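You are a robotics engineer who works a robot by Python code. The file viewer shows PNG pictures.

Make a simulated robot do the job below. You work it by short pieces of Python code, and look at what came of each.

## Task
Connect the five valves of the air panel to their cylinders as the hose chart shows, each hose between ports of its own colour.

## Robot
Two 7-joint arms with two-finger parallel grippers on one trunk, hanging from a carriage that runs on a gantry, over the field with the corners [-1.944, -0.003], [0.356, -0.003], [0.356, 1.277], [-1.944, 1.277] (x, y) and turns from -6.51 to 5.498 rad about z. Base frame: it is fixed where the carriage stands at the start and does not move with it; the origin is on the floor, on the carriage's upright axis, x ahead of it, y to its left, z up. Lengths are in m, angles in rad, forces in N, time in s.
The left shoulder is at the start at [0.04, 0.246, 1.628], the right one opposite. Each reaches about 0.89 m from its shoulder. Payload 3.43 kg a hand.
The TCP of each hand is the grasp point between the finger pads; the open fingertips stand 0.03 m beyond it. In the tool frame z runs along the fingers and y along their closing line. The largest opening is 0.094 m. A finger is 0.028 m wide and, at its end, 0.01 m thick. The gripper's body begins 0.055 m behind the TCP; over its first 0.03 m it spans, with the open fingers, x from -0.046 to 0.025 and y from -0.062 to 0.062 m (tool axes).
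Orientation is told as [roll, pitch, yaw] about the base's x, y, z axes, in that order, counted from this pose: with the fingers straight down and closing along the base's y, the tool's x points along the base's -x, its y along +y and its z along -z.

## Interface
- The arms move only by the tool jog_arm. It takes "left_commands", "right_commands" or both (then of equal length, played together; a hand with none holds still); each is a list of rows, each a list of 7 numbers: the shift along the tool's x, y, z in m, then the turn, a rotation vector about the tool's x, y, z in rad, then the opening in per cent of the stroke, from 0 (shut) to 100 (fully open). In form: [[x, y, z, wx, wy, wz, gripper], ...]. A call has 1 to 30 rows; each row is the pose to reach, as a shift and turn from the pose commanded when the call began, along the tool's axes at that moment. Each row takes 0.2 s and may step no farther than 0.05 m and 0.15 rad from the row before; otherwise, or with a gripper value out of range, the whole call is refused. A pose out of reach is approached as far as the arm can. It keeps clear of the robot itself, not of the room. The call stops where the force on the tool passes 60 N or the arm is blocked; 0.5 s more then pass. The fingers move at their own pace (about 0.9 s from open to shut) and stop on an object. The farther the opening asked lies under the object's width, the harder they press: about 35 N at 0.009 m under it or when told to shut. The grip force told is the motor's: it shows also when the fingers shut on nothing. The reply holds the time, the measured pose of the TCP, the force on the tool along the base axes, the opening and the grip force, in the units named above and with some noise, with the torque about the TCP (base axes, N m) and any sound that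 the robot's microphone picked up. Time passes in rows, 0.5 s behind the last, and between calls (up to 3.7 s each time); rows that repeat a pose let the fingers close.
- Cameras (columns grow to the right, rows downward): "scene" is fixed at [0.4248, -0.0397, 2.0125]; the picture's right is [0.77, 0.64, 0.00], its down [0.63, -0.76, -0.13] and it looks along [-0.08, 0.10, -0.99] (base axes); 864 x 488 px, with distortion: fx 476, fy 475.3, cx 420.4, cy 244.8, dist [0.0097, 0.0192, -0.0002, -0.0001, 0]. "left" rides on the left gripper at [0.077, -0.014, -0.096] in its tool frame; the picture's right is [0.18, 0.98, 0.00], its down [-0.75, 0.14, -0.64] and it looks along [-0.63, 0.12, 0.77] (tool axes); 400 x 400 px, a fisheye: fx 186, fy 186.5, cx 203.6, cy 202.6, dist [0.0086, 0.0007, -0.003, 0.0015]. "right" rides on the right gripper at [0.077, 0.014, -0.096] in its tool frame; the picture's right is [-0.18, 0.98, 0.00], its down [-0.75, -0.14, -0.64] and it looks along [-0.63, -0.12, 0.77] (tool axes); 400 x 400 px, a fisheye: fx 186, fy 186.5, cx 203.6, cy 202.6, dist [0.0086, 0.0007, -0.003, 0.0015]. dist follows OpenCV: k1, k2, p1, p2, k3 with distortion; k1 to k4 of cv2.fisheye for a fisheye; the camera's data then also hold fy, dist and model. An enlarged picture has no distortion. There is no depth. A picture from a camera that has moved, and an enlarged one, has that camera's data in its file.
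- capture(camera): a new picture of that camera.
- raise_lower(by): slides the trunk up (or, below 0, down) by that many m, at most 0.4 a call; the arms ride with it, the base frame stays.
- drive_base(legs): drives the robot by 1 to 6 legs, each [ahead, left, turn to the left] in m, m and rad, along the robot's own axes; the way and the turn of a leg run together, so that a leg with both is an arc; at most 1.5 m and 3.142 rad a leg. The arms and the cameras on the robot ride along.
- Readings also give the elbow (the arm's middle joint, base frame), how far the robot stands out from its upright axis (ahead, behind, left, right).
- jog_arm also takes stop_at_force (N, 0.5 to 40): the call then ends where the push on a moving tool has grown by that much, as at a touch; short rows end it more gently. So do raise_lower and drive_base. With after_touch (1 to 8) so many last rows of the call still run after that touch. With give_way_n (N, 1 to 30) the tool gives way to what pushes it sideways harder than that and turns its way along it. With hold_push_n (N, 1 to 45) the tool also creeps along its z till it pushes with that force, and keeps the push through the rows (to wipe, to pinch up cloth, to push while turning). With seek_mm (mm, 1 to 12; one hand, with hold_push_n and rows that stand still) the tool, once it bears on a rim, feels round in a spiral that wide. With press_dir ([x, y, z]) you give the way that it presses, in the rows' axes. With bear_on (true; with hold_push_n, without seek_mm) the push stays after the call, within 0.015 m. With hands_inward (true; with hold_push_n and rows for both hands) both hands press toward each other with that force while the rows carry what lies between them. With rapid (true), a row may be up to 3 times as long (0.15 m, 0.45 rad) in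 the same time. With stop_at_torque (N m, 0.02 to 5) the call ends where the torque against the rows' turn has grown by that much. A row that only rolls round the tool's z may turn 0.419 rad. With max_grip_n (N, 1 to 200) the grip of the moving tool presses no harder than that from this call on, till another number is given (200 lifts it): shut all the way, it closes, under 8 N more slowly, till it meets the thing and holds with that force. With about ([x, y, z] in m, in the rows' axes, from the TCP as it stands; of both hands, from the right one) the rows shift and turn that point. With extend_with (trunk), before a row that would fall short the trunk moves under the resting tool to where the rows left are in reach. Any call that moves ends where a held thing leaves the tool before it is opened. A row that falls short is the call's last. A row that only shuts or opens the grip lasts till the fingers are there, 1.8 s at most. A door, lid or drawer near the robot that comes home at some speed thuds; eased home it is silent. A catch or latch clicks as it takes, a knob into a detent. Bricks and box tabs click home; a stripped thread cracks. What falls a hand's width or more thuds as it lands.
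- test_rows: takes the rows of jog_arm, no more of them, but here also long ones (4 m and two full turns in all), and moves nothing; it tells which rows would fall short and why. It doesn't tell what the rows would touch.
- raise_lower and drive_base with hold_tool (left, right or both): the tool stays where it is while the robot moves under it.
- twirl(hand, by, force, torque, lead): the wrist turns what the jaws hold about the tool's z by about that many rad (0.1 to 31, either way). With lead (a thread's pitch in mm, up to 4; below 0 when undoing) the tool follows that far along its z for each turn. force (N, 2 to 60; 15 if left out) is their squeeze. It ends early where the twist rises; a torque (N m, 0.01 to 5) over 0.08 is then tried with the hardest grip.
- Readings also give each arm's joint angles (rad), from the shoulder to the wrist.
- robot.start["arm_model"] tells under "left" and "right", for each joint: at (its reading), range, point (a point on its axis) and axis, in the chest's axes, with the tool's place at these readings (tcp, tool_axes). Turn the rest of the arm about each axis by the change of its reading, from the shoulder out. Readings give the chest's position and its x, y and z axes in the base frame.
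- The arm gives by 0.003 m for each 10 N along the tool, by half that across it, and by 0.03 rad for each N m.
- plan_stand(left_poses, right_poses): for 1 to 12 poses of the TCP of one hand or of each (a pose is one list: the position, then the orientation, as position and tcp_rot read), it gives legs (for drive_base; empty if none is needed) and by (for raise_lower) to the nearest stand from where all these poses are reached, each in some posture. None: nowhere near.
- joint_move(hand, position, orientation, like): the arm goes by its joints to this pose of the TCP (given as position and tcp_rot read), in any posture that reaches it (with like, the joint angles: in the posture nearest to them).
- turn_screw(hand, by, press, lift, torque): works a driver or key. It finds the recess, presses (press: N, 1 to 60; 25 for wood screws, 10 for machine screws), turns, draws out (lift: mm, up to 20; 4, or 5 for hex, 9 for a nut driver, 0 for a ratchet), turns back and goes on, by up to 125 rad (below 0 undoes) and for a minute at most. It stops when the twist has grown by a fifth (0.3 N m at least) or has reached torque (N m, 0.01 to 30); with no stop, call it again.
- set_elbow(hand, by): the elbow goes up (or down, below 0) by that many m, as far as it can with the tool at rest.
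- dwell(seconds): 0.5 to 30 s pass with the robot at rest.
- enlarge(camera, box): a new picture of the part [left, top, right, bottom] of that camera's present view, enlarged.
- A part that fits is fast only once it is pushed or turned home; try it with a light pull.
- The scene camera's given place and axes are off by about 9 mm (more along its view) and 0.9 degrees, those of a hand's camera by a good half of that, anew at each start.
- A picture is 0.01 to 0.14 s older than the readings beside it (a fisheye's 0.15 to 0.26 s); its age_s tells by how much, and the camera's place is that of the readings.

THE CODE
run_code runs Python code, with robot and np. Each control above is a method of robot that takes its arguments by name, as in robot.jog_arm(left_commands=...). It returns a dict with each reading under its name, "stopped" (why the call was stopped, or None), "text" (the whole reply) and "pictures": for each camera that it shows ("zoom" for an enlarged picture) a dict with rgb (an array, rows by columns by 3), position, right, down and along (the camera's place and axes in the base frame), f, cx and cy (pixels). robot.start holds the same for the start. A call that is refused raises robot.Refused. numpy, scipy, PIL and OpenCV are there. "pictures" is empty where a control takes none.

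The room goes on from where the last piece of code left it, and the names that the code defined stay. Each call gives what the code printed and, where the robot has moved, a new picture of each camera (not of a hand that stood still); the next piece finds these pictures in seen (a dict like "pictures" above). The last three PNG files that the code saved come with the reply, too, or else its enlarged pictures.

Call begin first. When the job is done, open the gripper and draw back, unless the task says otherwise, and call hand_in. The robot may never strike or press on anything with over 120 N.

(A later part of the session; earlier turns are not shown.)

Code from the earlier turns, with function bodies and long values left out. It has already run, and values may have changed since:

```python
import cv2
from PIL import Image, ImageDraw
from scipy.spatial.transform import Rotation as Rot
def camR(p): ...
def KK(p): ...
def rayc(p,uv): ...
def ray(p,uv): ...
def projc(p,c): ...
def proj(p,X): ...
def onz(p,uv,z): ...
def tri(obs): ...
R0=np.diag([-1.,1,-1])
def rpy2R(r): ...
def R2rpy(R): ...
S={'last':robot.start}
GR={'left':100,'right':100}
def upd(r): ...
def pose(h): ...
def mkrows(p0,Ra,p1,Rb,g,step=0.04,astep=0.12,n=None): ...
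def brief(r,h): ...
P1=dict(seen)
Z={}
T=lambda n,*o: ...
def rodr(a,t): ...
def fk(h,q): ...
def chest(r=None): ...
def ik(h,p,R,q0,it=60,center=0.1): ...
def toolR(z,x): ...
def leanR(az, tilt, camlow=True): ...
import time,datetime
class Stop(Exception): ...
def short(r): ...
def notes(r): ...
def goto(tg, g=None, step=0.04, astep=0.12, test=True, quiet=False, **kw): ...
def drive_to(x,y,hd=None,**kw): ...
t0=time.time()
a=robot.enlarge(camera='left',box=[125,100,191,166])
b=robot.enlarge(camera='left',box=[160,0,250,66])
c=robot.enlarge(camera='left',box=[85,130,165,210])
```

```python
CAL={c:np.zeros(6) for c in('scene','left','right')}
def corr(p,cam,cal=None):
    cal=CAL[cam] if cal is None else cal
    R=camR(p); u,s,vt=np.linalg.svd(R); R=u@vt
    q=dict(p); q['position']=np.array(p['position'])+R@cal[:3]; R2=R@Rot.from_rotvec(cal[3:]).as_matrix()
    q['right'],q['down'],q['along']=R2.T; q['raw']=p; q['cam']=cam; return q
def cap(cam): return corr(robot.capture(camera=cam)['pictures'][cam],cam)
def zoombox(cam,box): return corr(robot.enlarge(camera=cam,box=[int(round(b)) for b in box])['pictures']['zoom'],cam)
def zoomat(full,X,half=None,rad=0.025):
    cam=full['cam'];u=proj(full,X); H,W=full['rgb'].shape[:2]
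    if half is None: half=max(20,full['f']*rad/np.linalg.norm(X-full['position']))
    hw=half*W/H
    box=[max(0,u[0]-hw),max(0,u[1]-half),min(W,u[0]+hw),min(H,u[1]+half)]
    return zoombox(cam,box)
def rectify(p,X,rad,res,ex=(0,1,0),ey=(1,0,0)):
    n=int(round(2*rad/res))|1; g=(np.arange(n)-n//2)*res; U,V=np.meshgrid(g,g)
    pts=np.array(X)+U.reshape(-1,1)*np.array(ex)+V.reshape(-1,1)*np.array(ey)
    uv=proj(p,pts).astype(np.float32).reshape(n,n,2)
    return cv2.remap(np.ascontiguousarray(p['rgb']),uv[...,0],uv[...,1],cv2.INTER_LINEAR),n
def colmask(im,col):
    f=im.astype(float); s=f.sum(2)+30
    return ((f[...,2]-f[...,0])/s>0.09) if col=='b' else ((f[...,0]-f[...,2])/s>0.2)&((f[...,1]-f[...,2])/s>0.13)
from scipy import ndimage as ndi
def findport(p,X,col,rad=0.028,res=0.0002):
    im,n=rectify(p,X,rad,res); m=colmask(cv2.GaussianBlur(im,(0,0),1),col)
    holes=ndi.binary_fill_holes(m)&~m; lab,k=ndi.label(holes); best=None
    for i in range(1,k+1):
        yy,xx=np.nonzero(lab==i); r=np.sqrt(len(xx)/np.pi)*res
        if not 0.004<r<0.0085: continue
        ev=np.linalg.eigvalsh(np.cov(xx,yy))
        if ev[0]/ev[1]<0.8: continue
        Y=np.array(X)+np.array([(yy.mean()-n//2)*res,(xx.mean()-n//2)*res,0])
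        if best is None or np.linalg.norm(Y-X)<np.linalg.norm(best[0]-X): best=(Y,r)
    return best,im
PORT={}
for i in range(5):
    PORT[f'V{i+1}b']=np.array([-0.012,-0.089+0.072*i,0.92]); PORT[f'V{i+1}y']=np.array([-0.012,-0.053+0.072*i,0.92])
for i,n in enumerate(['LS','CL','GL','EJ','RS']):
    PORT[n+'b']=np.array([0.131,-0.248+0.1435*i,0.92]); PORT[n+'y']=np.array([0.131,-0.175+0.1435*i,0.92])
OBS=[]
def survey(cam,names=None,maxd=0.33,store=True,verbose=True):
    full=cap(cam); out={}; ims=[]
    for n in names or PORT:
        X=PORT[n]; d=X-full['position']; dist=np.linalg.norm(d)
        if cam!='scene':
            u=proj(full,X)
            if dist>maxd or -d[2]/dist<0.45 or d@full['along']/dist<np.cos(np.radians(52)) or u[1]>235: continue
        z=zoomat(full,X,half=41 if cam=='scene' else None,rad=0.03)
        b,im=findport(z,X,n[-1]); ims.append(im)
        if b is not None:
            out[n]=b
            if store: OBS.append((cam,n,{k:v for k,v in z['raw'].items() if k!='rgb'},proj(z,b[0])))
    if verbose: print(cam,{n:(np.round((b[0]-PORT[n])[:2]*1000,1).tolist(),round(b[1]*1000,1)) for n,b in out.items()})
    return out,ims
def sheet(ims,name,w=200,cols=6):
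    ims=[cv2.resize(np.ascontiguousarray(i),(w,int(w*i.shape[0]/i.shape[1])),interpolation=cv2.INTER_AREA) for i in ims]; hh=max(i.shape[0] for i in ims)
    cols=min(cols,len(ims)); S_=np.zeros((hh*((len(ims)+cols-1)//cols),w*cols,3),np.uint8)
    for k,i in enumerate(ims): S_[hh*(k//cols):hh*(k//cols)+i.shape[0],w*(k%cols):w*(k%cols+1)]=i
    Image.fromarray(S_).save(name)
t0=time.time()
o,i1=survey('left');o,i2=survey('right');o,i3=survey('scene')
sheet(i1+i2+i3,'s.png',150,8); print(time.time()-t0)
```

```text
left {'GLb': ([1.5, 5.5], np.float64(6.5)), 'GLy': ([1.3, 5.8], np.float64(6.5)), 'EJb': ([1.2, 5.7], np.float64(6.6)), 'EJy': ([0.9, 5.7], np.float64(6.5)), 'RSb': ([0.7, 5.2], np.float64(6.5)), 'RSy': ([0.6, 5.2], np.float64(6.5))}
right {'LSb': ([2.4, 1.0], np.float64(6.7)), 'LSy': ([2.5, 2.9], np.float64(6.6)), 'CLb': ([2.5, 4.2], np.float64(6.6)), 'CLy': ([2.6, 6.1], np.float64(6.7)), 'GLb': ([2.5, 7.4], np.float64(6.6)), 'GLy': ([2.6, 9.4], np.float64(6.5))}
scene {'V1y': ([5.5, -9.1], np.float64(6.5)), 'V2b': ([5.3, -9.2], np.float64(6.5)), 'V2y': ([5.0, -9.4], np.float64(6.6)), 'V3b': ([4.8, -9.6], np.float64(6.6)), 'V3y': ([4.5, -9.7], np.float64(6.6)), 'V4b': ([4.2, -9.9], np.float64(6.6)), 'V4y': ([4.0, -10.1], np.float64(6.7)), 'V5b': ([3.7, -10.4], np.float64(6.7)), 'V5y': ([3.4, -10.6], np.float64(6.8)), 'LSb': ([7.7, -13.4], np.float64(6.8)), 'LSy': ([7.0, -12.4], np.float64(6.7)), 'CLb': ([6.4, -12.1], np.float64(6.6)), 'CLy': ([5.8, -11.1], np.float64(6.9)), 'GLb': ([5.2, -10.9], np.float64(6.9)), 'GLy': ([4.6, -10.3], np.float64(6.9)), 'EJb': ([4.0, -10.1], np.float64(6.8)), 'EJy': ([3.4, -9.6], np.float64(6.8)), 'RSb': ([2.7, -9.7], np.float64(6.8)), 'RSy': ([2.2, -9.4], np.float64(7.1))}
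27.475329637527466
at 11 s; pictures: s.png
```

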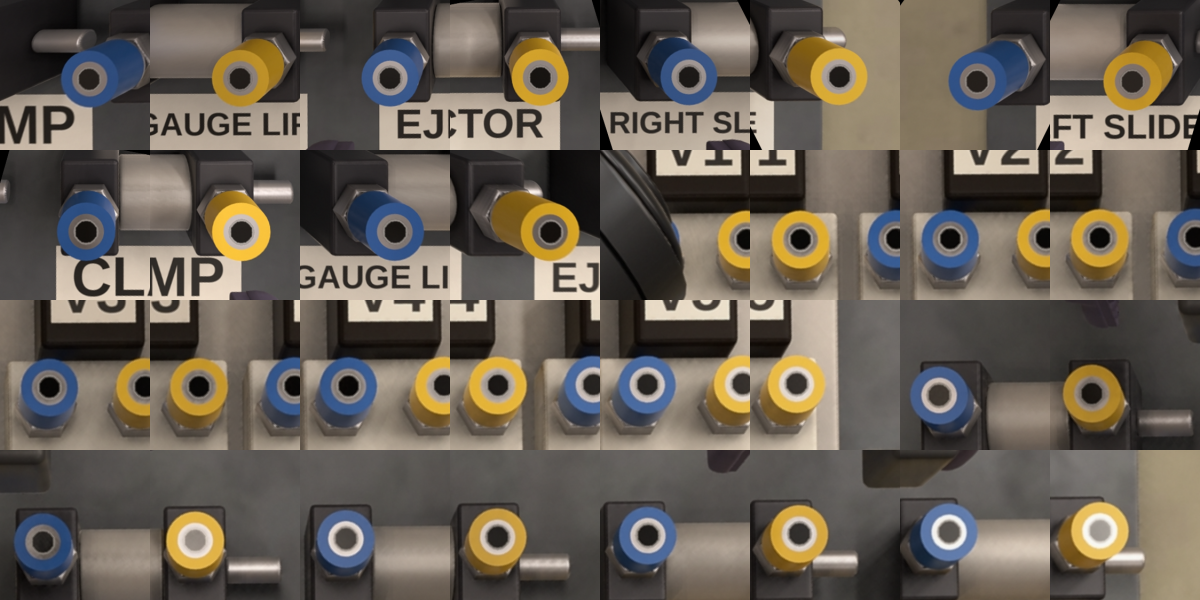

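```python
t0=time.time()
def A(*a): return np.array(a,float)
views=[(A(0.04,0.22,1.03),A(0.04,-0.08,1.03),180,0),
       (A(0.07,0.22,1.02),A(0.07,-0.08,1.02),135,0),
       (A(0.07,0.18,1.02),A(0.07,-0.05,1.02),90,0),
       (A(0.07,0.18,1.02),A(0.07,-0.05,1.02),90,30)]
for pl,pr,az,t in views:
    goto({'left':(pl,leanR(az,t)),'right':(pr,leanR(-az,t))}); upd(robot.dwell(seconds=0.5))
    survey('left');survey('right')
print(time.time()-t0, S['last']['text'])
```

```text
left p [0.0387, 0.218, 1.0297] rot [0.003, 0.001, -0.001] F [0.7, 0.8, -1.4] T [0.0, -0.02, 0.02] w 0.0941 gf 0.0 STOP: None
right p [0.0426, -0.0764, 1.0315] rot [-0.001, -0.001, -0.001] F [0.2, -0.2, 0.1] T [-0.02, -0.02, 0.01] w 0.094 gf 0.1 STOP: None
left {'V3y': ([1.5, 8.4], np.float64(6.6)), 'V4b': ([1.5, 8.5], np.float64(6.7)), 'V4y': ([1.5, 8.6], np.float64(6.8)), 'V5b': ([1.4, 8.6], np.float64(6.7)), 'V5y': ([1.3, 8.7], np.float64(6.7)), 'GLb': ([2.5, 5.9], np.float64(6.6)), 'EJb': ([2.1, 7.4], np.float64(6.5)), 'EJy': ([1.8, 8.2], np.float64(6.5))}
right {'V1b': ([0.5, 9.6], np.float64(6.7)), 'V1y': ([0.5, 10.1], np.float64(6.8)), 'V2b': ([0.6, 10.4], np.float64(6.8)), 'V2y': ([0.5, 10.7], np.float64(6.8)), 'V3b': ([0.6, 11.2], np.float64(6.6)), 'CLb': ([2.5, 5.0], np.float64(6.6)), 'CLy': ([2.6, 6.6], np.float64(6.6)), 'GLy': ([2.8, 9.3], np.float64(6.7))}
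left p [0.0716, 0.2217, 1.0206] rot [0.0, -0.005, -0.784] F [-0.4, 0.2, -0.8] T [-0.01, 0.01, 0.0] w 0.0941 gf 0.0 STOP: None
right p [0.0693, -0.0804, 1.0199] rot [-0.001, -0.001, 0.787] F [0.0, 0.3, 0.6] T [-0.03, 0.0, 0.02] w 0.094 gf 0.0 STOP: None
left {'V2y': ([0.4, 8.1], np.float64(6.4)), 'V3b': ([0.4, 7.8], np.float64(6.5)), 'V3y': ([0.3, 7.6], np.float64(6.5)), 'V4b': ([0.3, 7.3], np.float64(6.6)), 'V4y': ([0.2, 7.1], np.float64(6.6)), 'V5b': ([0.1, 7.0], np.float64(6.6)), 'V5y': ([-0.0, 6.8], np.float64(6.7)), 'GLy': ([-0.1, 6.5], np.float64(6.4)), 'EJb': ([-0.1, 6.2], np.float64(6.5)), 'EJy': ([-0.2, 6.6], np.float64(6.4)), 'RSb': ([-0.2, 6.5], np.float64(6.6)), 'RSy': ([-0.4, 7.0], np.float64(6.5))}
right {'V1b': ([-0.1, 10.5], np.float64(6.8)), 'V1y': ([0.0, 10.7], np.float64(6.8)), 'V2b': ([0.1, 11.1], np.float64(6.8)), 'V2y': ([0.2, 11.1], np.float64(6.9)), 'V3b': ([0.2, 11.3], np.float64(6.7)), 'V3y': ([0.3, 11.8], np.float64(6.7)), 'V4b': ([0.4, 11.8], np.float64(6.9)), 'LSb': ([1.8, 2.7], np.float64(6.7)), 'LSy': ([1.8, 4.3], np.float64(6.6)), 'CLb': ([1.9, 5.5], np.float64(6.6)), 'CLy': ([2.0, 6.8], np.float64(6.6)), 'GLb': ([2.0, 7.6], np.float64(6.6))}
left p [0.0685, 0.1792, 1.0191] rot [-0.004, -0.005, -1.573] F [0.2, 0.2, 0.0] T [0.01, 0.02, 0.0] w 0.0941 gf 0.0 STOP: None
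right p [0.0695, -0.0488, 1.0193] rot [0.002, 0.002, 1.574] F [-1.1, 0.0, -0.1] T [0.01, 0.04, 0.03] w 0.094 gf 0.0 STOP: None
left {'V4y': ([1.4, 7.4], np.float64(6.5)), 'V5b': ([1.1, 7.2], np.float64(6.5)), 'V5y': ([1.0, 7.0], np.float64(6.5)), 'GLb': ([1.3, 6.9], np.float64(6.5)), 'GLy': ([1.2, 6.7], np.float64(6.5)), 'EJb': ([1.2, 6.3], np.float64(6.5)), 'EJy': ([1.1, 6.7], np.float64(6.6))}
right {'V1b': ([-1.1, 9.6], np.float64(6.8)), 'V1y': ([-1.0, 9.9], np.float64(6.8)), 'V3y': ([-0.6, 10.9], np.float64(6.7)), 'CLb': ([1.5, 4.6], np.float64(6.7)), 'CLy': ([1.5, 6.4], np.float64(6.7)), 'GLb': ([1.5, 7.3], np.float64(6.6))}
left p [0.0704, 0.1799, 1.0189] rot [-0.001, -0.522, -1.571] F [-0.3, -0.1, -0.6] T [-0.04, 0.05, 0.01] w 0.0941 gf 0.1 STOP: None
right p [0.0715, -0.0492, 1.0187] rot [-0.002, -0.522, 1.573] F [-0.5, -0.4, -0.6] T [0.06, 0.0, 0.03] w 0.094 gf 0.1 STOP: None
left {'V3y': ([-1.6, 2.9], np.float64(6.5)), 'V4b': ([-1.5, 3.0], np.float64(6.7)), 'V4y': ([-1.6, 3.4], np.float64(6.6)), 'V5b': ([-1.6, 3.6], np.float64(6.7)), 'GLb': ([0.3, 0.4], np.float64(6.5)), 'GLy': ([0.4, 1.5], np.float64(6.5)), 'EJb': ([0.7, 2.1], np.float64(6.6))}
right {'V1b': ([-2.3, 12.6], np.float64(6.9)), 'V1y': ([-2.1, 13.4], np.float64(7.0)), 'V2b': ([-2.1, 14.2], np.float64(6.9)), 'V2y': ([-2.1, 15.0], np.float64(7.0)), 'CLb': ([2.3, 7.5], np.float64(6.8)), 'CLy': ([2.2, 10.3], np.float64(6.8)), 'GLb': ([2.2, 12.0], np.float64(6.8))}
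60.25898766517639 time_s: 20.3
left_position: [0.0704, 0.1798, 1.019]
left_tcp_rot: [0.0, -0.526, -1.571]
left_contact_force: [-0.7, 0.3, -0.3]
left_mean force: [0.29, -0.11, 0.07]
left_torque: [-0.02, 0.0, 0.0]
left_grip_width: 0.0941
left_grasp_force: 0.1
left_joint angles: [0.077, 0.248, -0.201, 1.309, -1.22, -0.735, -0.251]
left_elbow: [-0.2102, 0.3694, 1.2999]
right_position: [0.0715, -0.0493, 1.0187]
right_tcp_rot: [-0.002, -0.522, 1.573]
right_contact_force: [-0.1, 0.6, 0.2]
right_mean force: [0.45, -0.16, -0.13]
right_torque: [0.0, -0.01, -0.02]
right_grip_width: 0.094
right_grasp_force: 0.1
right_joint angles: [0.134, 0.332, -0.44, 1.34, -1.108, -0.621, -0.105]
right_elbow: [-0.1892, -0.296, 1.3085]
trunk travel left (down, up): [-0.781, 0.0]
robot x, y, heading: [-0.3019, 0.0496, 0.009]
stands out: [0.438, 0.094, 0.388, 0.421]
chest position: [-0.3034, 0.0483, 1.6279]
chest axes: [[1.0, 0.0068, 0.0], [-0.0068, 1.0, 0.0], [0.0, 0.0, 1.0]]
at 20 s; pictures: scene, right, left, 168_zoom.png, 169_zoom.png, 170_zoom.png
```

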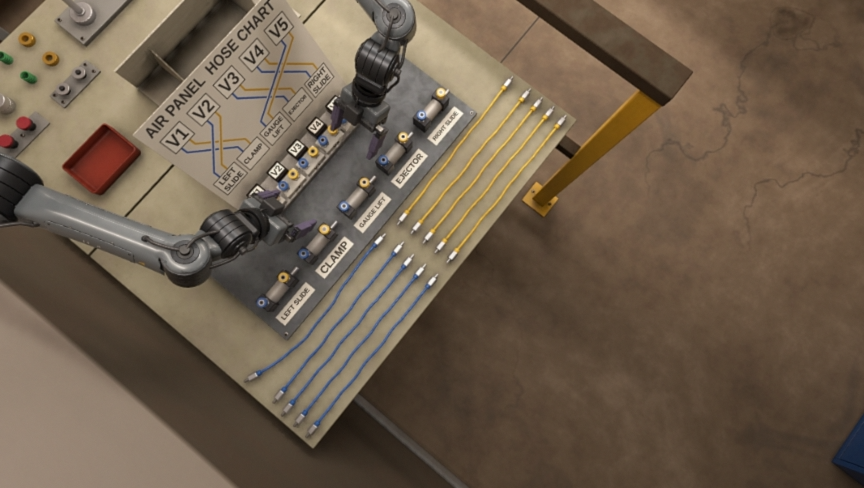

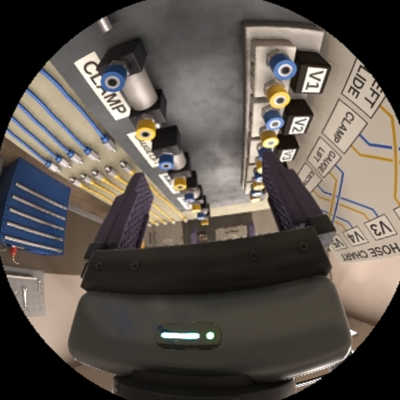

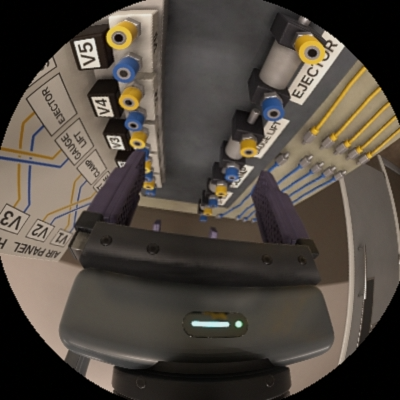

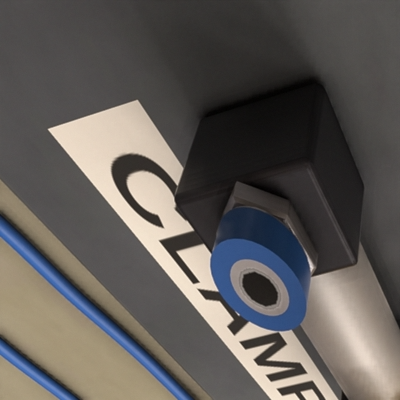

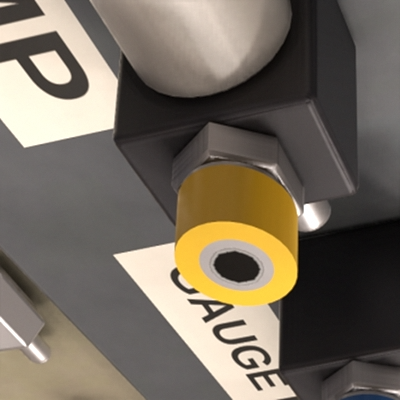

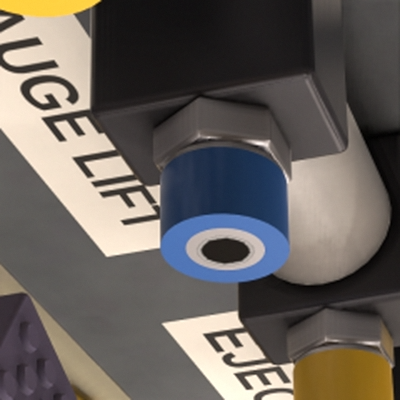

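```python
views=[(A(0.09,0.25,1.04),A(0.09,-0.12,1.04),150,0),
       (A(0.08,0.30,1.02),A(0.08,-0.16,1.02),225,0),
       (A(0.08,0.30,1.02),A(0.08,-0.16,1.02),275,0)]
for k,(pl,pr,az,t) in enumerate(views):
    goto({'left':(pl,leanR(az,t)),'right':(pr,leanR(-az,t))},quiet=True); upd(robot.dwell(seconds=0.5))
    if k: survey('left',verbose=False);survey('right',verbose=False)
from scipy.optimize import least_squares
def BA(obs,sw=1.0):
    names=list(PORT); cams=['left','right','scene']
    x0=np.r_[np.concatenate([CAL[c] for c in cams]),np.concatenate([PORT[n] for n in names])]
    pre=[]
    for cam,n,p,uv in obs:
        R=camR(p);u,s,vt=np.linalg.svd(R);pre.append((cams.index(cam),names.index(n),u@vt,np.array(p['position']),rayc(p,uv)))
    ci=np.array([a[0] for a in pre]);ni=np.array([a[1] for a in pre]);Rs=np.array([a[2] for a in pre]);ps=np.array([a[3] for a in pre]);ds=np.array([a[4] for a in pre])
    def res(x,raw=False):
        cal=x[:18].reshape(3,6);X=x[18:].reshape(-1,3);dR=Rot.from_rotvec(cal[:,3:]).as_matrix()
        o=ps+np.einsum('nij,nj->ni',Rs,cal[ci,:3]); d=np.einsum('nij,njk,nk->ni',Rs,dR[ci],ds)
        e=np.cross(X[ni]-o,d)*1000
        if raw: return e
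        return np.r_[(e/0.2).ravel(),(cal[:,:3]/0.008).ravel(),(cal[:,3:]/0.015).ravel()]
    s=least_squares(res,x0,loss='soft_l1',f_scale=2)
    for i,c in enumerate(cams): CAL[c]=s.x[6*i:6*i+6]
    for i,n in enumerate(names): PORT[n]=s.x[18+3*i:21+3*i]
    e=np.linalg.norm(res(s.x,True),axis=1)
    for i,c in enumerate(cams): print(c,CAL[c],'rms mm',np.sqrt((e[ci==i]**2).mean()).round(3),'max',e[ci==i].max().round(2),(ci==i).sum())
    return e
e=BA(OBS)
for n in PORT: print(n,PORT[n])
```

```text
left [ 0.      0.0024 -0.0066 -0.004   0.0051  0.0039] rms mm 1.092 max 2.21 50
right [-0.0006  0.0001 -0.0037 -0.0072 -0.0001  0.0018] rms mm 0.443 max 0.95 49
scene [ 0.0026 -0.005  -0.0095  0.0077  0.0043  0.0114] rms mm 0.195 max 0.37 19
V1b [-0.0127 -0.0801  0.9245]
V1y [-0.0125 -0.0441  0.9247]
V2b [-0.0124 -0.0078  0.925 ]
V2y [-0.0123  0.0283  0.9251]
V3b [-0.0122  0.0642  0.9252]
V3y [-0.012   0.1001  0.9254]
V4b [-0.012   0.1362  0.9256]
V4y [-0.012   0.1722  0.9257]
V5b [-0.012   0.2084  0.9256]
V5y [-0.012   0.2445  0.9249]
LSb [ 0.1314 -0.2459  0.9251]
LSy [ 0.1315 -0.1716  0.925 ]
CLb [ 0.1319 -0.1005  0.9247]
CLy [ 0.1322 -0.0261  0.9247]
GLb [0.1324 0.045  0.9251]
GLy [0.1321 0.1191 0.9256]
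EJb [0.1322 0.1902 0.9255]
EJy [0.1324 0.2644 0.9253]
RSb [0.1323 0.3358 0.9244]
RSy [0.1324 0.4104 0.9241]
at 29 s; pictures: scene, right, left, 202_zoom.png, 203_zoom.png, 204_zoom.png
```

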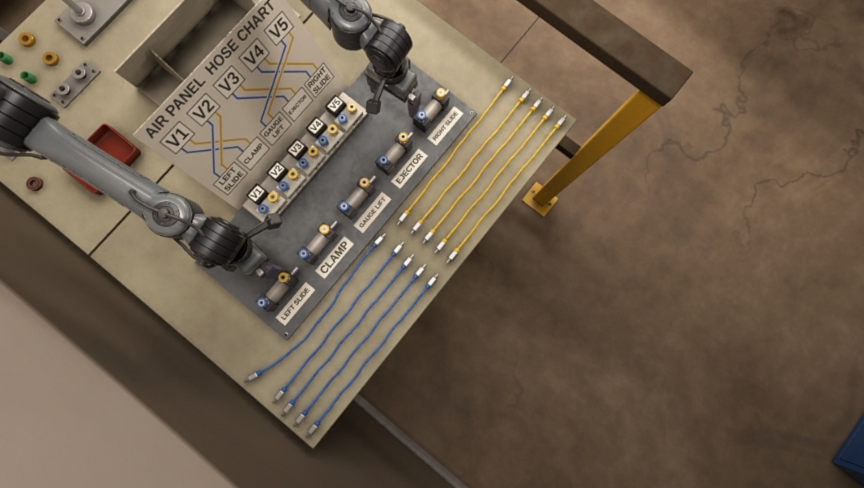

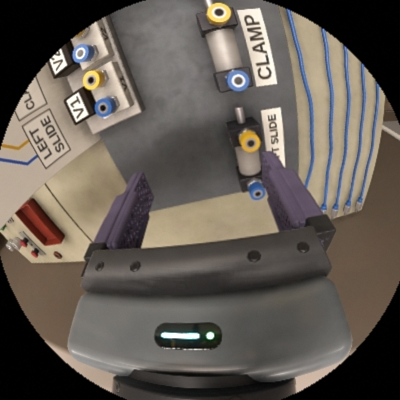

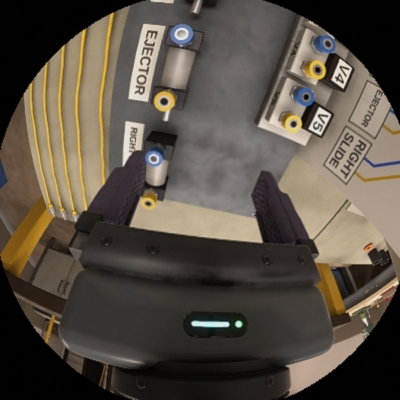

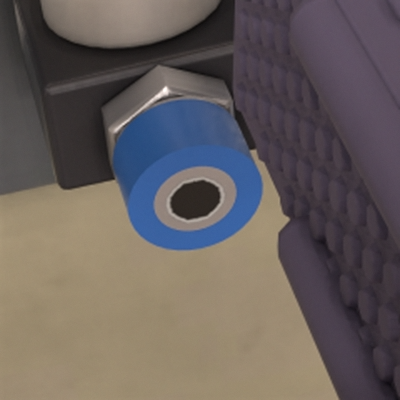

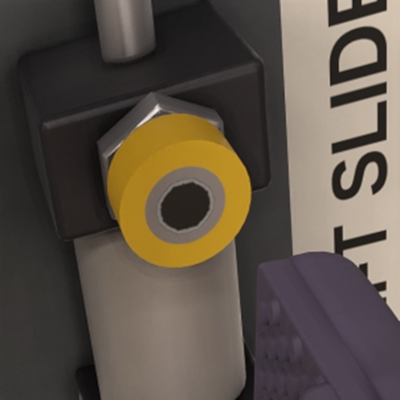

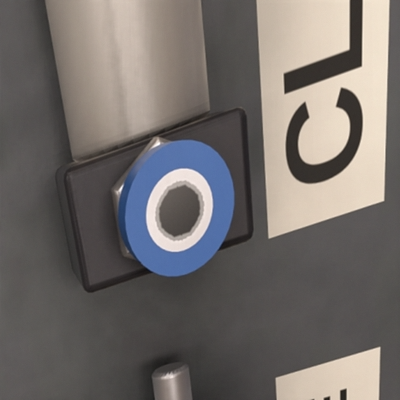

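```python
def grid(g):
    x0,y0,z,yaw,pv,dx,dy,pc,dc,dz=g; out={}; c,s=np.cos(yaw),np.sin(yaw)
    for i in range(5):
        for j,k in enumerate('by'):
            out[f'V{i+1}{k}']=A(0,(2*i+j-4.5)*pv,0); out[['LS','CL','GL','EJ','RS'][i]+k]=A(dx,dy+(i-2)*pc+(j-.5)*dc,dz)
    return {n:A(x0+c*v[0]-s*v[1],y0+s*v[0]+c*v[1],z+v[2]) for n,v in out.items()}
G=A(-0.012,0.082,0.925,0,0.036,0.144,0,0.1452,0.074,0)
def BA2(obs,st=1.0,sr=0.002):
    global G
    names=list(PORT); cams=['left','right','scene']; vk=[]
    for cam,n,p,uv in obs:
        k=(cam,tuple(np.round(p['position'],3)))
        if not any(k[0]==v[0] and np.linalg.norm(np.subtract(k[1],v[1]))<0.003 for v in vk): vk.append(k)
    pre=[]
    for cam,n,p,uv in obs:
        R=camR(p);u,s,vt=np.linalg.svd(R)
        vi=[i for i,v in enumerate(vk) if v[0]==cam and np.linalg.norm(p['position']-np.array(v[1]))<0.004][0]
        pre.append((cams.index(cam),names.index(n),u@vt,np.array(p['position']),rayc(p,uv),vi))
    ci,ni,Rs,ps,ds,vi=[np.array([a[k] for a in pre]) for k in range(6)]
    x0=np.r_[np.concatenate([CAL[c] for c in cams]),G,np.zeros(6*len(vk))]
    def res(x,raw=False):
        cal=x[:18].reshape(3,6);g=grid(x[18:28]);X=np.array([g[n] for n in names]);dR=Rot.from_rotvec(cal[:,3:]).as_matrix();V=x[28:].reshape(-1,6)
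        VR=Rot.from_rotvec(V[:,3:]).as_matrix()
        o=ps+np.einsum('nij,nj->ni',Rs,cal[ci,:3])+V[vi,:3]; d=np.einsum('nhi,nij,njk,nk->nh',VR[vi],Rs,dR[ci],ds)
        e=np.cross(X[ni]-o,d)*1000
        if raw: return e
        return np.r_[(e/0.1).ravel(),(cal[:,:3]/0.008).ravel(),(cal[:,3:]/0.015).ravel(),(V[:,:3]*1000/st).ravel(),(V[:,3:]/sr).ravel()]
    s=least_squares(res,x0,x_scale=0.001)
    for i,c in enumerate(cams): CAL[c]=s.x[6*i:6*i+6]
    G=s.x[18:28]; PORT.update(grid(G)); print('G',G)
    e=np.linalg.norm(res(s.x,True),axis=1)
    for i,c in enumerate(cams): print(c,CAL[c],'rms mm',np.sqrt((e[ci==i]**2).mean()).round(3),'max',e[ci==i].max().round(2),(ci==i).sum())
    for v,k in zip(s.x[28:].reshape(-1,6),vk): print(k[0],np.array(k[1]),(v*1000).round(1))
BA2(OBS)
```

```text
G [-0.0122  0.0822  0.9238 -0.0022  0.036   0.1441 -0.      0.1451  0.0741 -0.0001]
left [ 0.0014  0.001  -0.0054 -0.0048 -0.0014  0.0034] rms mm 0.041 max 0.08 50
right [-0.0003 -0.0001 -0.0021 -0.0027 -0.0008  0.0013] rms mm 0.041 max 0.11 49
scene [ 0.002  -0.0033 -0.0061  0.0089  0.0042  0.0122] rms mm 0.037 max 0.1 19
left [0.045 0.233 1.145] [ 0.7  1.3  1.3  0.4 -1.1 -0.3]
right [ 0.043 -0.088  1.145] [-0.   0.  -0.5  0.2  0.2 -0. ]
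scene [ 0.425 -0.04   2.013] [-0.   0.1  0.1  0.2  0.1 -0.2]
left [-0.037  0.205  1.126] [ 0.8 -0.6 -1.2 -0.2  0.7 -0.3]
right [-0.035 -0.062  1.126] [ 0.2 -0.6  0.3 -0.4  0.3 -0.3]
left [0.007 0.266 1.115] [ 0.6  0.1 -0.   0.2 -1.3 -0.7]
right [ 0.005 -0.124  1.114] [-0.  -0.4  0.6  0.3 -0.1  1.3]
left [0.058 0.257 1.115] [-1.5  0.3  0.2 -0.7  0.6 -1.6]
right [ 0.057 -0.126  1.115] [-0.3  0.6  0.   1.   0.3  0.7]
left [0.057 0.295 1.064] [-0.2  0.2 -0.5  1.1  0.8  1. ]
right [ 0.057 -0.164  1.064] [-0.   0.1 -0.4 -0.4 -0.1 -0. ]
left [0.038 0.236 1.115] [ 0.3 -0.2  0.6 -0.5 -0.2 -0.1]
right [ 0.037 -0.096  1.116] [-0.   0.2 -0.5 -0.1  0.1 -0.8]
left [0.103 0.227 1.118] [-0.8 -1.3 -0.5 -0.4 -0.1  1.7]
right [ 0.1   -0.085  1.115] [ 0.4  0.1  0.5  0.2 -0.1 -1. ]
at 29 s; pictures: none, as the robot has not moved
```

```python
zv=corr(Z['valves'],'scene');zc=corr(Z['chart'],'scene');l1=corr(Z['l1'],'left');r1=corr(Z['r1'],'right');zp=corr(Z['plugs'],'scene')
T('V5b',(zv,(536,107)),(r1,(323,105)),(l1,(144,196)))
T('screw',(zc,(753,108)),(l1,(363,182)))
T('V5 label',(zv,(514,59)),(l1,(168,143)),(r1,(362,55)))
T('V1 label',(zv,(256,351)),(r1,(124,117)))
T('chart RS corner',(zc,(591,218)),(l1,(153,56)))
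T('chart RS corner2',(zc,(632,171)),(l1,(239,81)))
T('chart RS corner top',(zc,(608,141)),(l1,(250,17)))
T('chart LS corner',(zc,(392,441)),(r1,(91,67)))
T('chart LS corner2',(zc,(434,393)),(r1,(146,47)))
def cand_paths(kind,h):
    pass
def feas(h,stand,p,R,seeds=None):
    x,y,hd,zc_=stand; C=Rot.from_euler('z',hd).as_matrix(); pc=C.T@(p-A(x,y,zc_)); Rc=C.T@R; best=None
    for j7 in (-2,0,2):
        q,e,m=ik(h,pc,Rc,[0.1,0.3,0,1.2,0,-1,j7],it=80)
        if e<0.002 and (best is None or m>best[1]): best=(q,m)
    return best
def show(h,stand,lab,p,R):
    b=feas(h,stand,p-0.028*R[:,2],R); print('  ',h,lab, None if b is None else (b[0].round(2),round(b[1],2)))
for stand in [(0.0,0.0,0,1.55),(-0.15,0.0,0,1.5)]:
    print(stand)
    show('left',stand,'pick blue in',A(0.30,0.04,0.86),leanR(-90,45,False))
    show('left',stand,'pick blue out',A(0.40,0.04,0.86),leanR(-90,45,False))
    show('right',stand,'pick blue in',A(0.30,-0.39,0.86),leanR(90,45,False))
    show('right',stand,'pick blue out',A(0.40,-0.39,0.86),leanR(90,45,False))
    for az in(-90,-45,-25): show('right',stand,f'cyl {az}',A(0.13,-0.1,0.94),leanR(az,45))
    show('left',stand,'valve',A(-0.012,-0.08,0.94),leanR(90,45))
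```

```text
V5b [-0.0134  0.2084  0.9201] [0.0012, 0.0008, 0.0015]
screw [-0.0694  0.4429  0.855 ] [0.0007, 0.0007]
V5 label [-0.0521  0.2281  0.9167] [0.0013, 0.0052, 0.0043]
V1 label [-0.0549 -0.0627  0.9106] [0.0006, 0.0006]
chart RS corner [-0.1051  0.2111  0.9069] [0.0025, 0.0025]
chart RS corner2 [-0.108   0.2835  0.8988] [0.001, 0.001]
chart RS corner top [-0.1315  0.2823  0.9378] [0.001, 0.001]
chart LS corner [-0.105  -0.1077  0.906 ] [0.0007, 0.0007]
chart LS corner2 [-0.1025 -0.0407  0.9141] [0.0014, 0.0014]
(0.0, 0.0, 0, 1.55)
   left pick blue in (array([ 0.38, -0.32, -1.28,  0.46, -0.04, -1.61, -0.36]), np.float64(0.08))
   left pick blue out None
   right pick blue in (array([ 0.09,  0.46, -1.07,  1.17,  0.91, -1.45, -1.44]), np.float64(0.56))
   right pick blue out (array([ 0.26,  0.24, -0.85,  0.82,  0.84, -1.28, -1.61]), np.float64(0.63))
   right cyl -90 (array([-0.5 ,  0.7 , -0.5 ,  1.84, -0.75, -0.22, -0.2 ]), np.float64(0.65))
   right cyl -45 (array([ 0.47,  0.75, -1.47,  1.66, -0.97, -0.01, -0.17]), np.float64(0.49))
   right cyl -25 (array([ 0.72,  0.57, -1.74,  1.56, -1.08,  0.07, -0.26]), np.float64(0.38))
   left valve (array([-0.42,  0.52, -1.19,  1.78, -0.09, -0.42, -0.36]), np.float64(0.73))
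(-0.15, 0.0, 0, 1.5)
   left pick blue in None
   left pick blue out None
   right pick blue in (array([ 0.35,  0.28, -0.9 ,  0.89,  0.87, -1.42, -1.69]), np.float64(0.59))
   right pick blue out (array([ 0.76,  0.06, -0.95,  0.18, -0.  , -1.16, -0.97]), np.float64(0.14))
   right cyl -90 (array([ 0.01,  0.78, -0.71,  1.79, -0.88, -0.15,  0.18]), np.float64(0.58))
   right cyl -45 (array([ 0.9 ,  0.63, -1.67,  1.47, -1.04,  0.31, -0.06]), np.float64(0.43))
   right cyl -25 (array([ 1.07,  0.42, -1.91,  1.31, -1.13,  0.45, -0.27]), np.float64(0.33))
   left valve (array([-0.37,  0.37, -0.75,  1.9 , -0.65, -0.64, -0.16]), np.float64(0.61))
at 29 s; pictures: none, as the robot has not moved
```

```python
sc=cap('scene')
foot=onz(sc,(540,198),0);print('foot',foot)
for z in (1.0,1.1,1.15,1.2,1.25,1.3):
    print(z,'post top',onz(sc,(646,96),z),'rail corners',onz(sc,(691,72),z),onz(sc,(665,98),z),onz(sc,(520,0),z),onz(sc,(592,0),z))
goto({'left':(A(0.25,0.36,1.06),leanR(225,0)),'right':(A(0.14,-0.12,1.06),leanR(180,0))},quiet=True)
a=zoombox('scene',[480,0,720,220]);b=zoombox('left',[100,60,380,260])
```

```text
foot [0.5247 0.6747 0.    ]
1.0 post top [0.5189 0.66   1.    ] rail corners [0.5644 0.7693 1.    ] [0.5547 0.6826 1.    ] [0.1554 0.6691 1.    ] [0.2855 0.7729 1.    ]
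1.1 post top [0.5096 0.5917 1.1   ] rail corners [0.5507 0.6902 1.1   ] [0.542 0.612 1.1  ] [0.1819 0.5999 1.1   ] [0.2992 0.6935 1.1   ]
1.15 post top [0.505  0.5575 1.15  ] rail corners [0.5439 0.6507 1.15  ] [0.5356 0.5767 1.15  ] [0.1951 0.5652 1.15  ] [0.306  0.6538 1.15  ]
1.2 post top [0.5004 0.5233 1.2   ] rail corners [0.537  0.6111 1.2   ] [0.5292 0.5414 1.2   ] [0.2083 0.5306 1.2   ] [0.3128 0.6141 1.2   ]
1.25 post top [0.4958 0.4891 1.25  ] rail corners [0.5301 0.5716 1.25  ] [0.5229 0.5061 1.25  ] [0.2215 0.496  1.25  ] [0.3197 0.5743 1.25  ]
1.3 post top [0.4912 0.455  1.3   ] rail corners [0.5233 0.5321 1.3   ] [0.5165 0.4709 1.3   ] [0.2347 0.4614 1.3   ] [0.3265 0.5346 1.3   ]
at 32 s; pictures: scene, right, left, 209_zoom.png, 210_zoom.png
```

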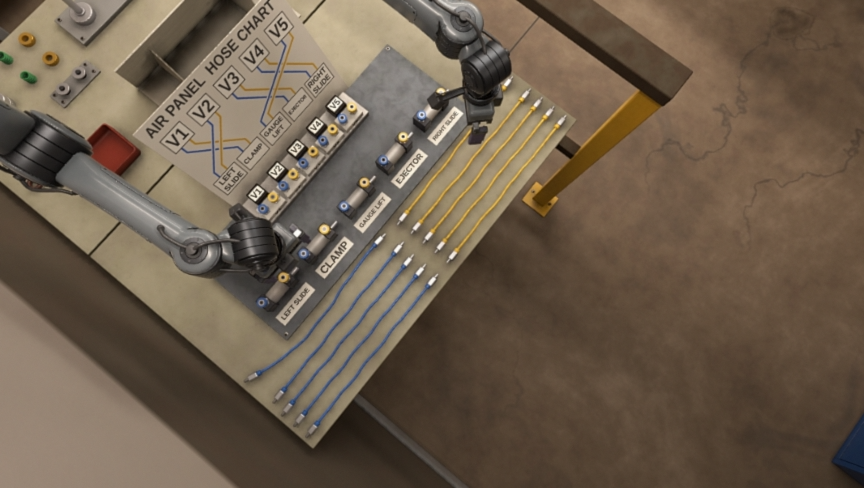

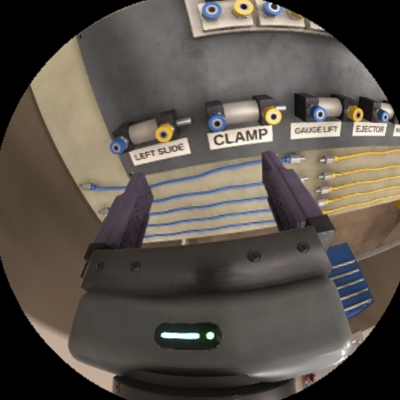

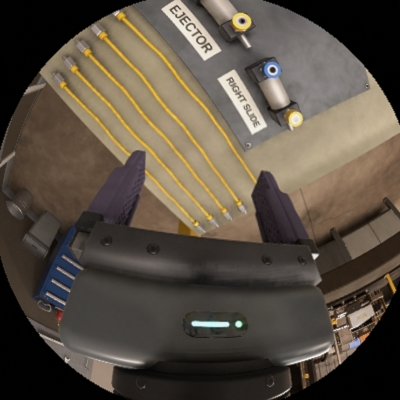

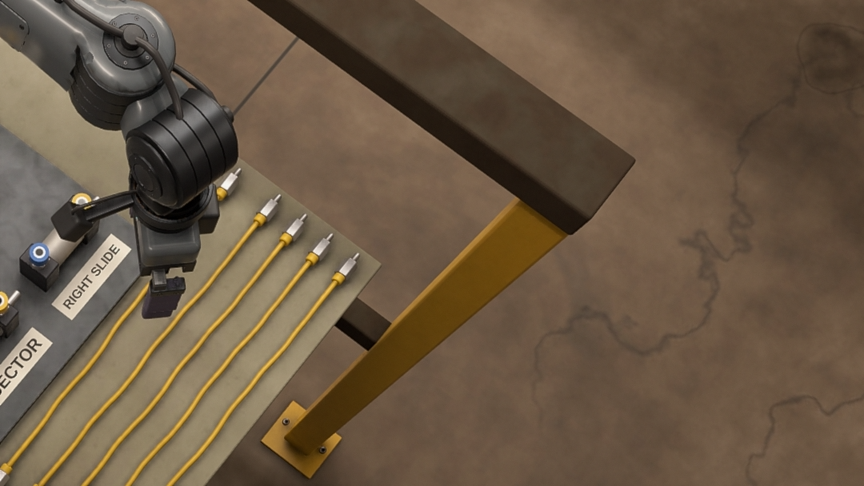

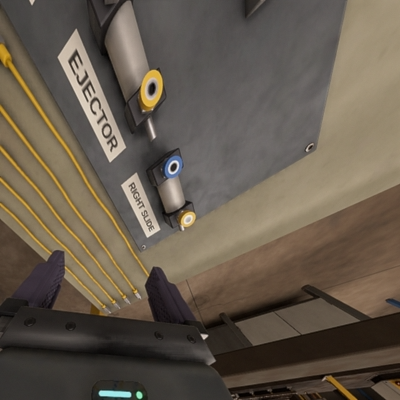

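```python
drive_to(-0.05,0.15)
goto({'left':(A(0.36,0.44,0.98),leanR(270,0)),'right':(A(0.33,-0.05,1.02),leanR(270,0))},quiet=True)
print(S['last']['text'])
```

```text
drive [-0.0549, 0.1522, 1.6274] [-0.0535, 0.1525, 0.011] None []
time_s: 37.8
left_position: [0.3587, 0.4408, 0.982]
left_tcp_rot: [0.001, 0.001, 1.569]
left_contact_force: [0.1, 1.1, -0.2]
left_torque: [-0.02, -0.02, 0.03]
left_grip_width: 0.0941
left_grasp_force: 0.0
left_joint angles: [0.014, -0.01, 0.11, 1.311, 0.042, -1.325, 1.412]
left_elbow: [0.0209, 0.3999, 1.2898]
right_position: [0.3302, -0.0497, 1.0221]
right_tcp_rot: [0.001, 0.003, 1.568]
right_contact_force: [0.4, 0.5, 0.3]
right_torque: [-0.03, -0.02, -0.02]
right_grip_width: 0.094
right_grasp_force: 0.0
right_joint angles: [0.18, 0.389, -0.478, 1.407, -1.197, -1.112, 0.045]
right_elbow: [0.0739, -0.2073, 1.3189]
left joints allow a turn about the tool's z of: [6.283, -1.571]
right joints allow a turn about the tool's z of: [5.236, -4.189]
trunk travel left (down, up): [-0.782, -0.001]
robot x, y, heading: [-0.053, 0.1527, 0.011]
stands out: [0.478, 0.094, 0.332, 0.44]
chest position: [-0.0541, 0.1523, 1.6283]
chest axes: [[1.0, 0.0085, 0.0001], [-0.0085, 1.0, 0.0], [-0.0001, 0.0, 1.0]]
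at 38 s; pictures: scene, right, left
```

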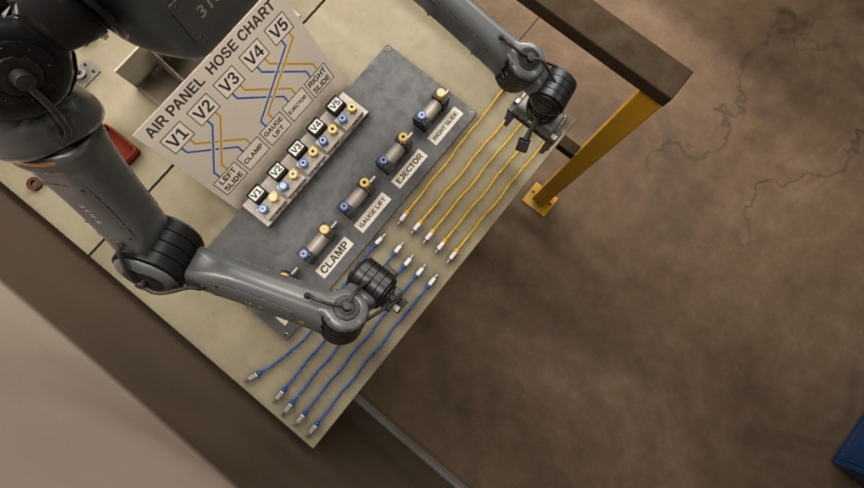

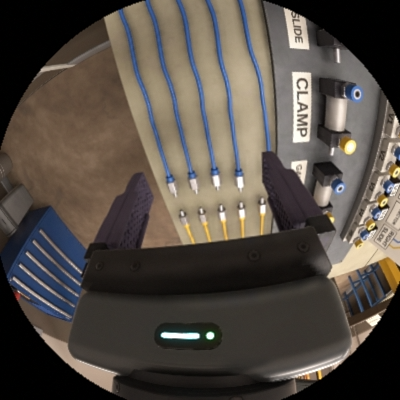

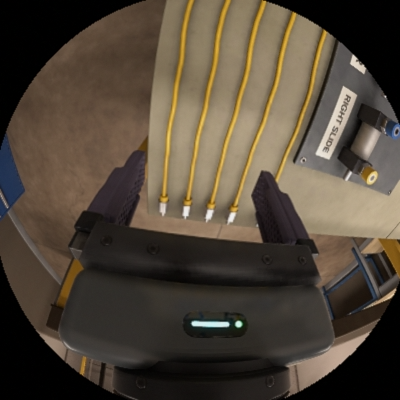

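```python
upd(robot.dwell(seconds=0.5))
zr=zoombox('right',[175,165,255,245]); zs=zoombox('scene',[350,210,494,291])
im=rectify(zs,A(0.35,0.1,0.857),0.1,0.0002)[0]
Image.fromarray(im).save('r.png'); Image.fromarray(zr['rgb']).resize((1000,1000),Image.BICUBIC).save('zr.png')
```

```text
at 38 s; pictures: scene, r.png, zr.png
```

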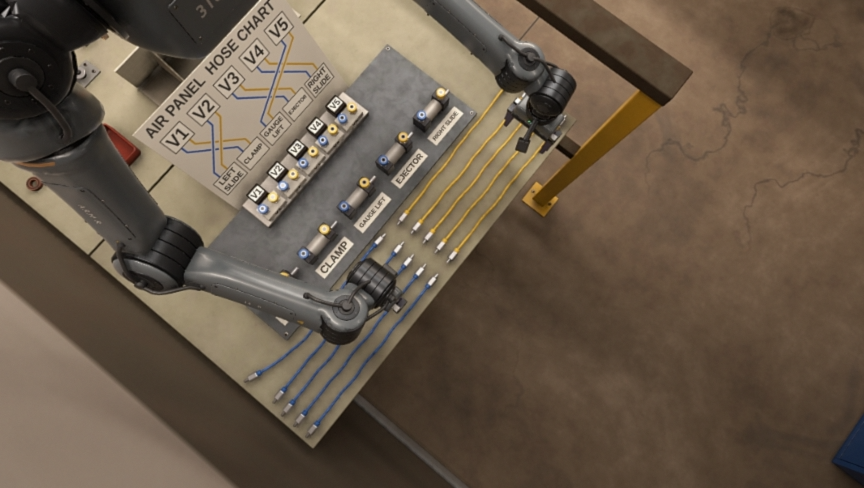

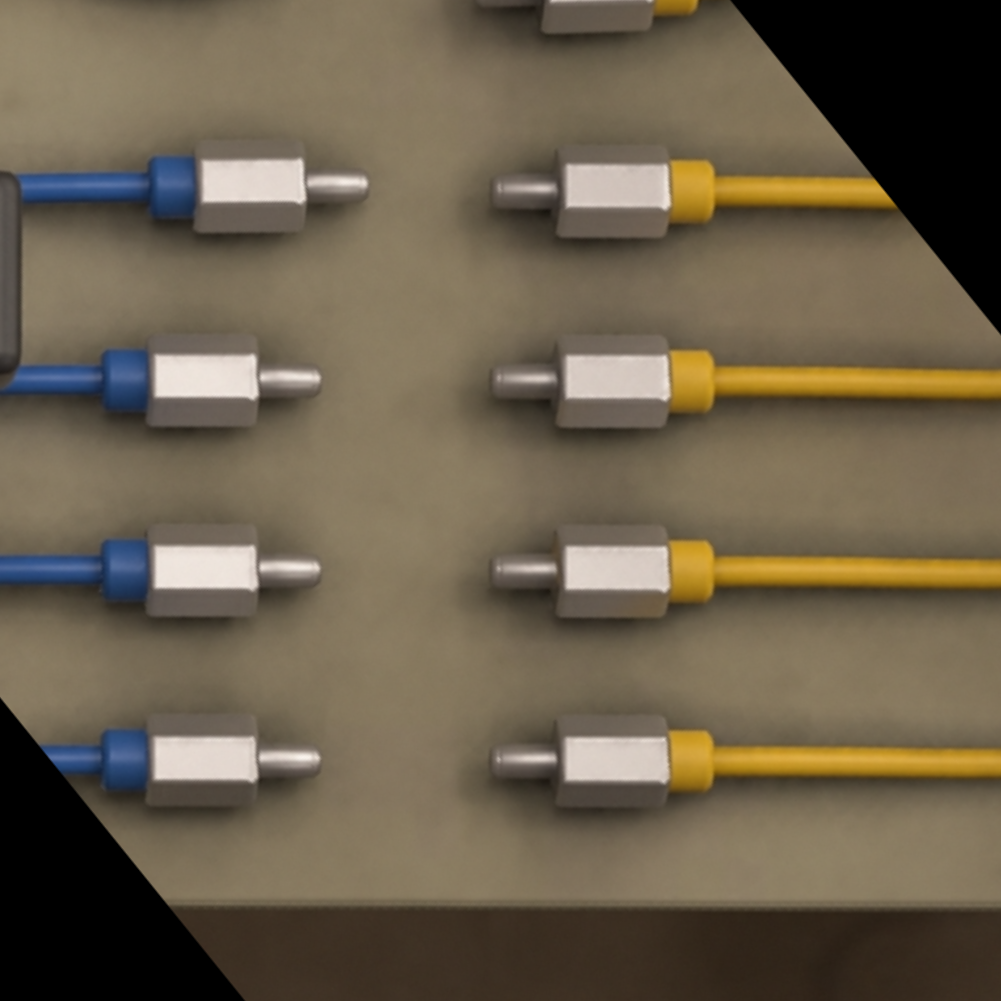

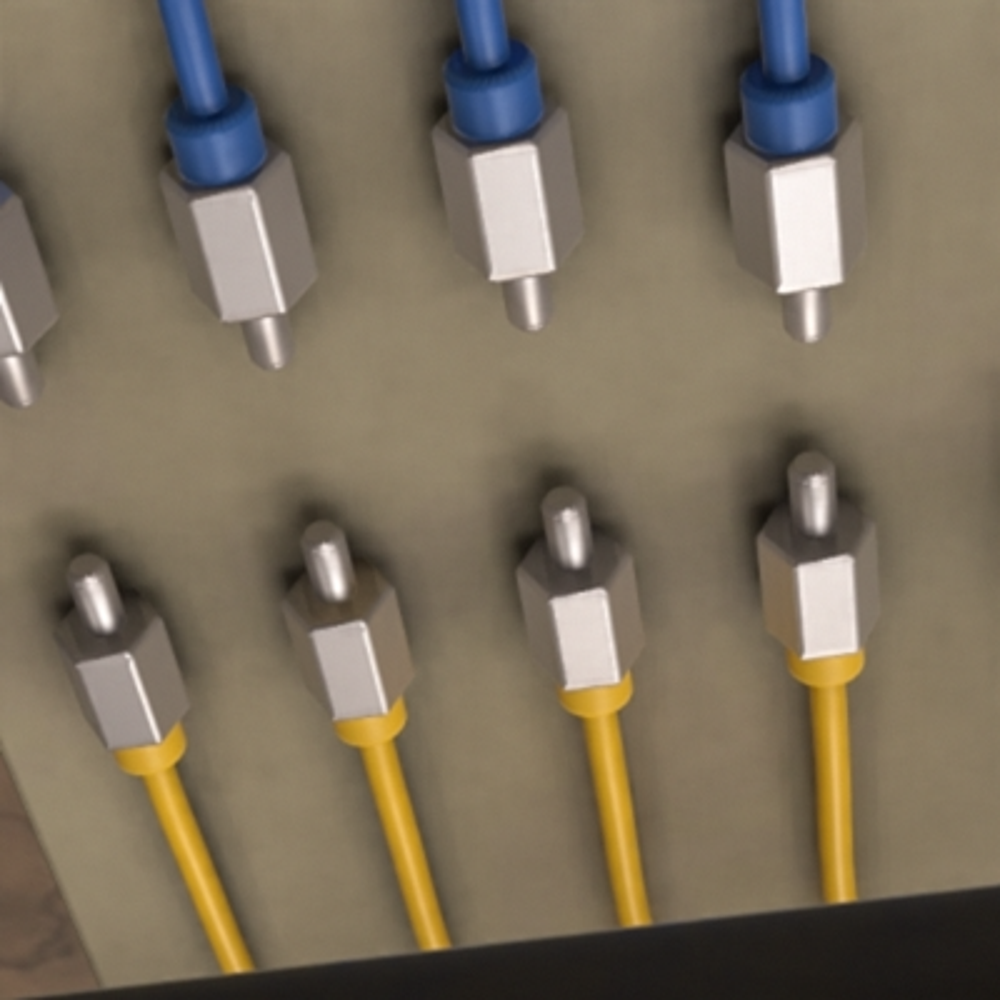

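```python
def rs(u,v): return proj(zs,A(0.35+(v-500)*0.0002,0.1+(u-500)*0.0002,0.857))
f=lambda u,v:((u+0.5)/2.5-0.5,(v+0.5)/2.5-0.5)
T('y2',(zs,rs(615,187)),(zr,f(828,608)))
T('y3',(zs,rs(614,377)),(zr,f(586,639)))
T('y4',(zs,rs(614,567)),(zr,f(350,670)))
T('b2',(zs,rs(250,182)),(zr,f(805,224)))
T('b3',(zs,rs(203,376)),(zr,f(513,211)))
sc0=corr(P1['scene'],'scene')
im=rectify(sc0,A(0.2,0.07,0.858),0.55,0.001)[0][300:850]
Image.fromarray(im).save('r.png')
za=zoombox('right',[100,150,190,240]); zb=zoombox('right',[240,135,330,225])
```

```text
y2 [0.2892 0.1215 0.8675] [0.0006, 0.0006]
y3 [0.3269 0.1213 0.8675] [0.0006, 0.0006]
y4 [0.3646 0.1212 0.8674] [0.0007, 0.0007]
b2 [0.2883 0.0492 0.8674] [0.0006, 0.0006]
b3 [0.3267 0.0398 0.8675] [0.0006, 0.0006]
at 38 s; pictures: r.png
```

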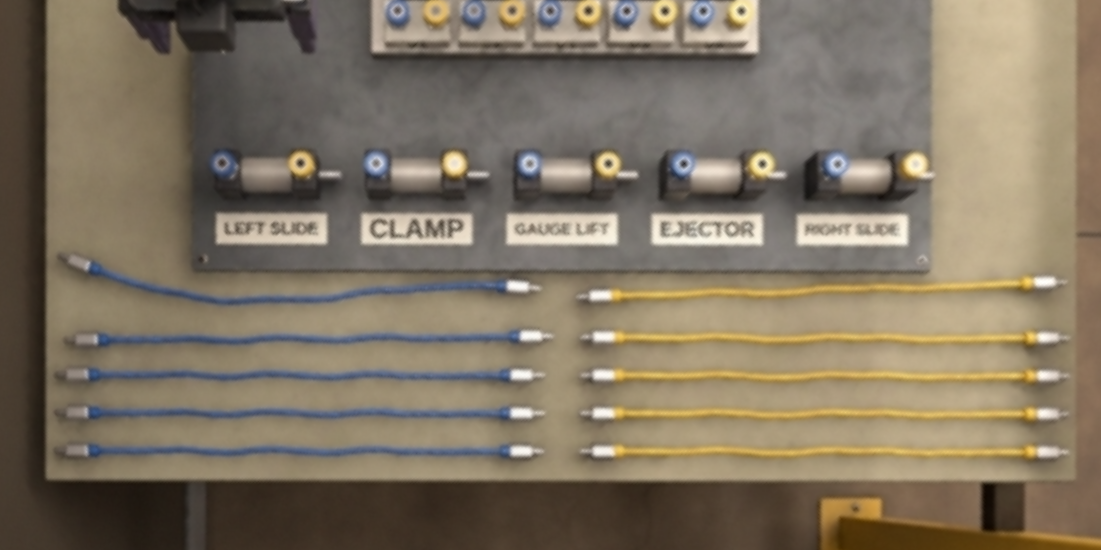

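```python
def toolpts(h):
    return pose(h)
def drawgrid(im,n,rad,res,st=0.01):
    im=im.copy()
    for k in range(-int(rad/st),int(rad/st)+1):
        c=int(round(n//2+k*st/res)); col=(255,0,0) if k==0 else (0,255,0)
        im[c,::4]=col; im[::4,c]=col
    return im
def gam(im,g=0.6): return (255*(im/255.)**g).astype(np.uint8)
ims=[]
for h,boxes in (('right',([85,150,175,240],[240,135,330,225])),('left',([85,135,175,225],[235,150,325,240]))):
    p,R=pose(h)
    for sg,b in zip((-1,1),boxes):
        z=zoombox(h,b); im,n=rectify(z,p+R@A(0,sg*0.047,0.01),0.035,0.00014,ex=R[:,0],ey=R[:,2]); ims.append(drawgrid(gam(im),n,0.035,0.00014))
sheet(ims,'s.png',501,2)
```

```text
at 38 s; pictures: s.png
```

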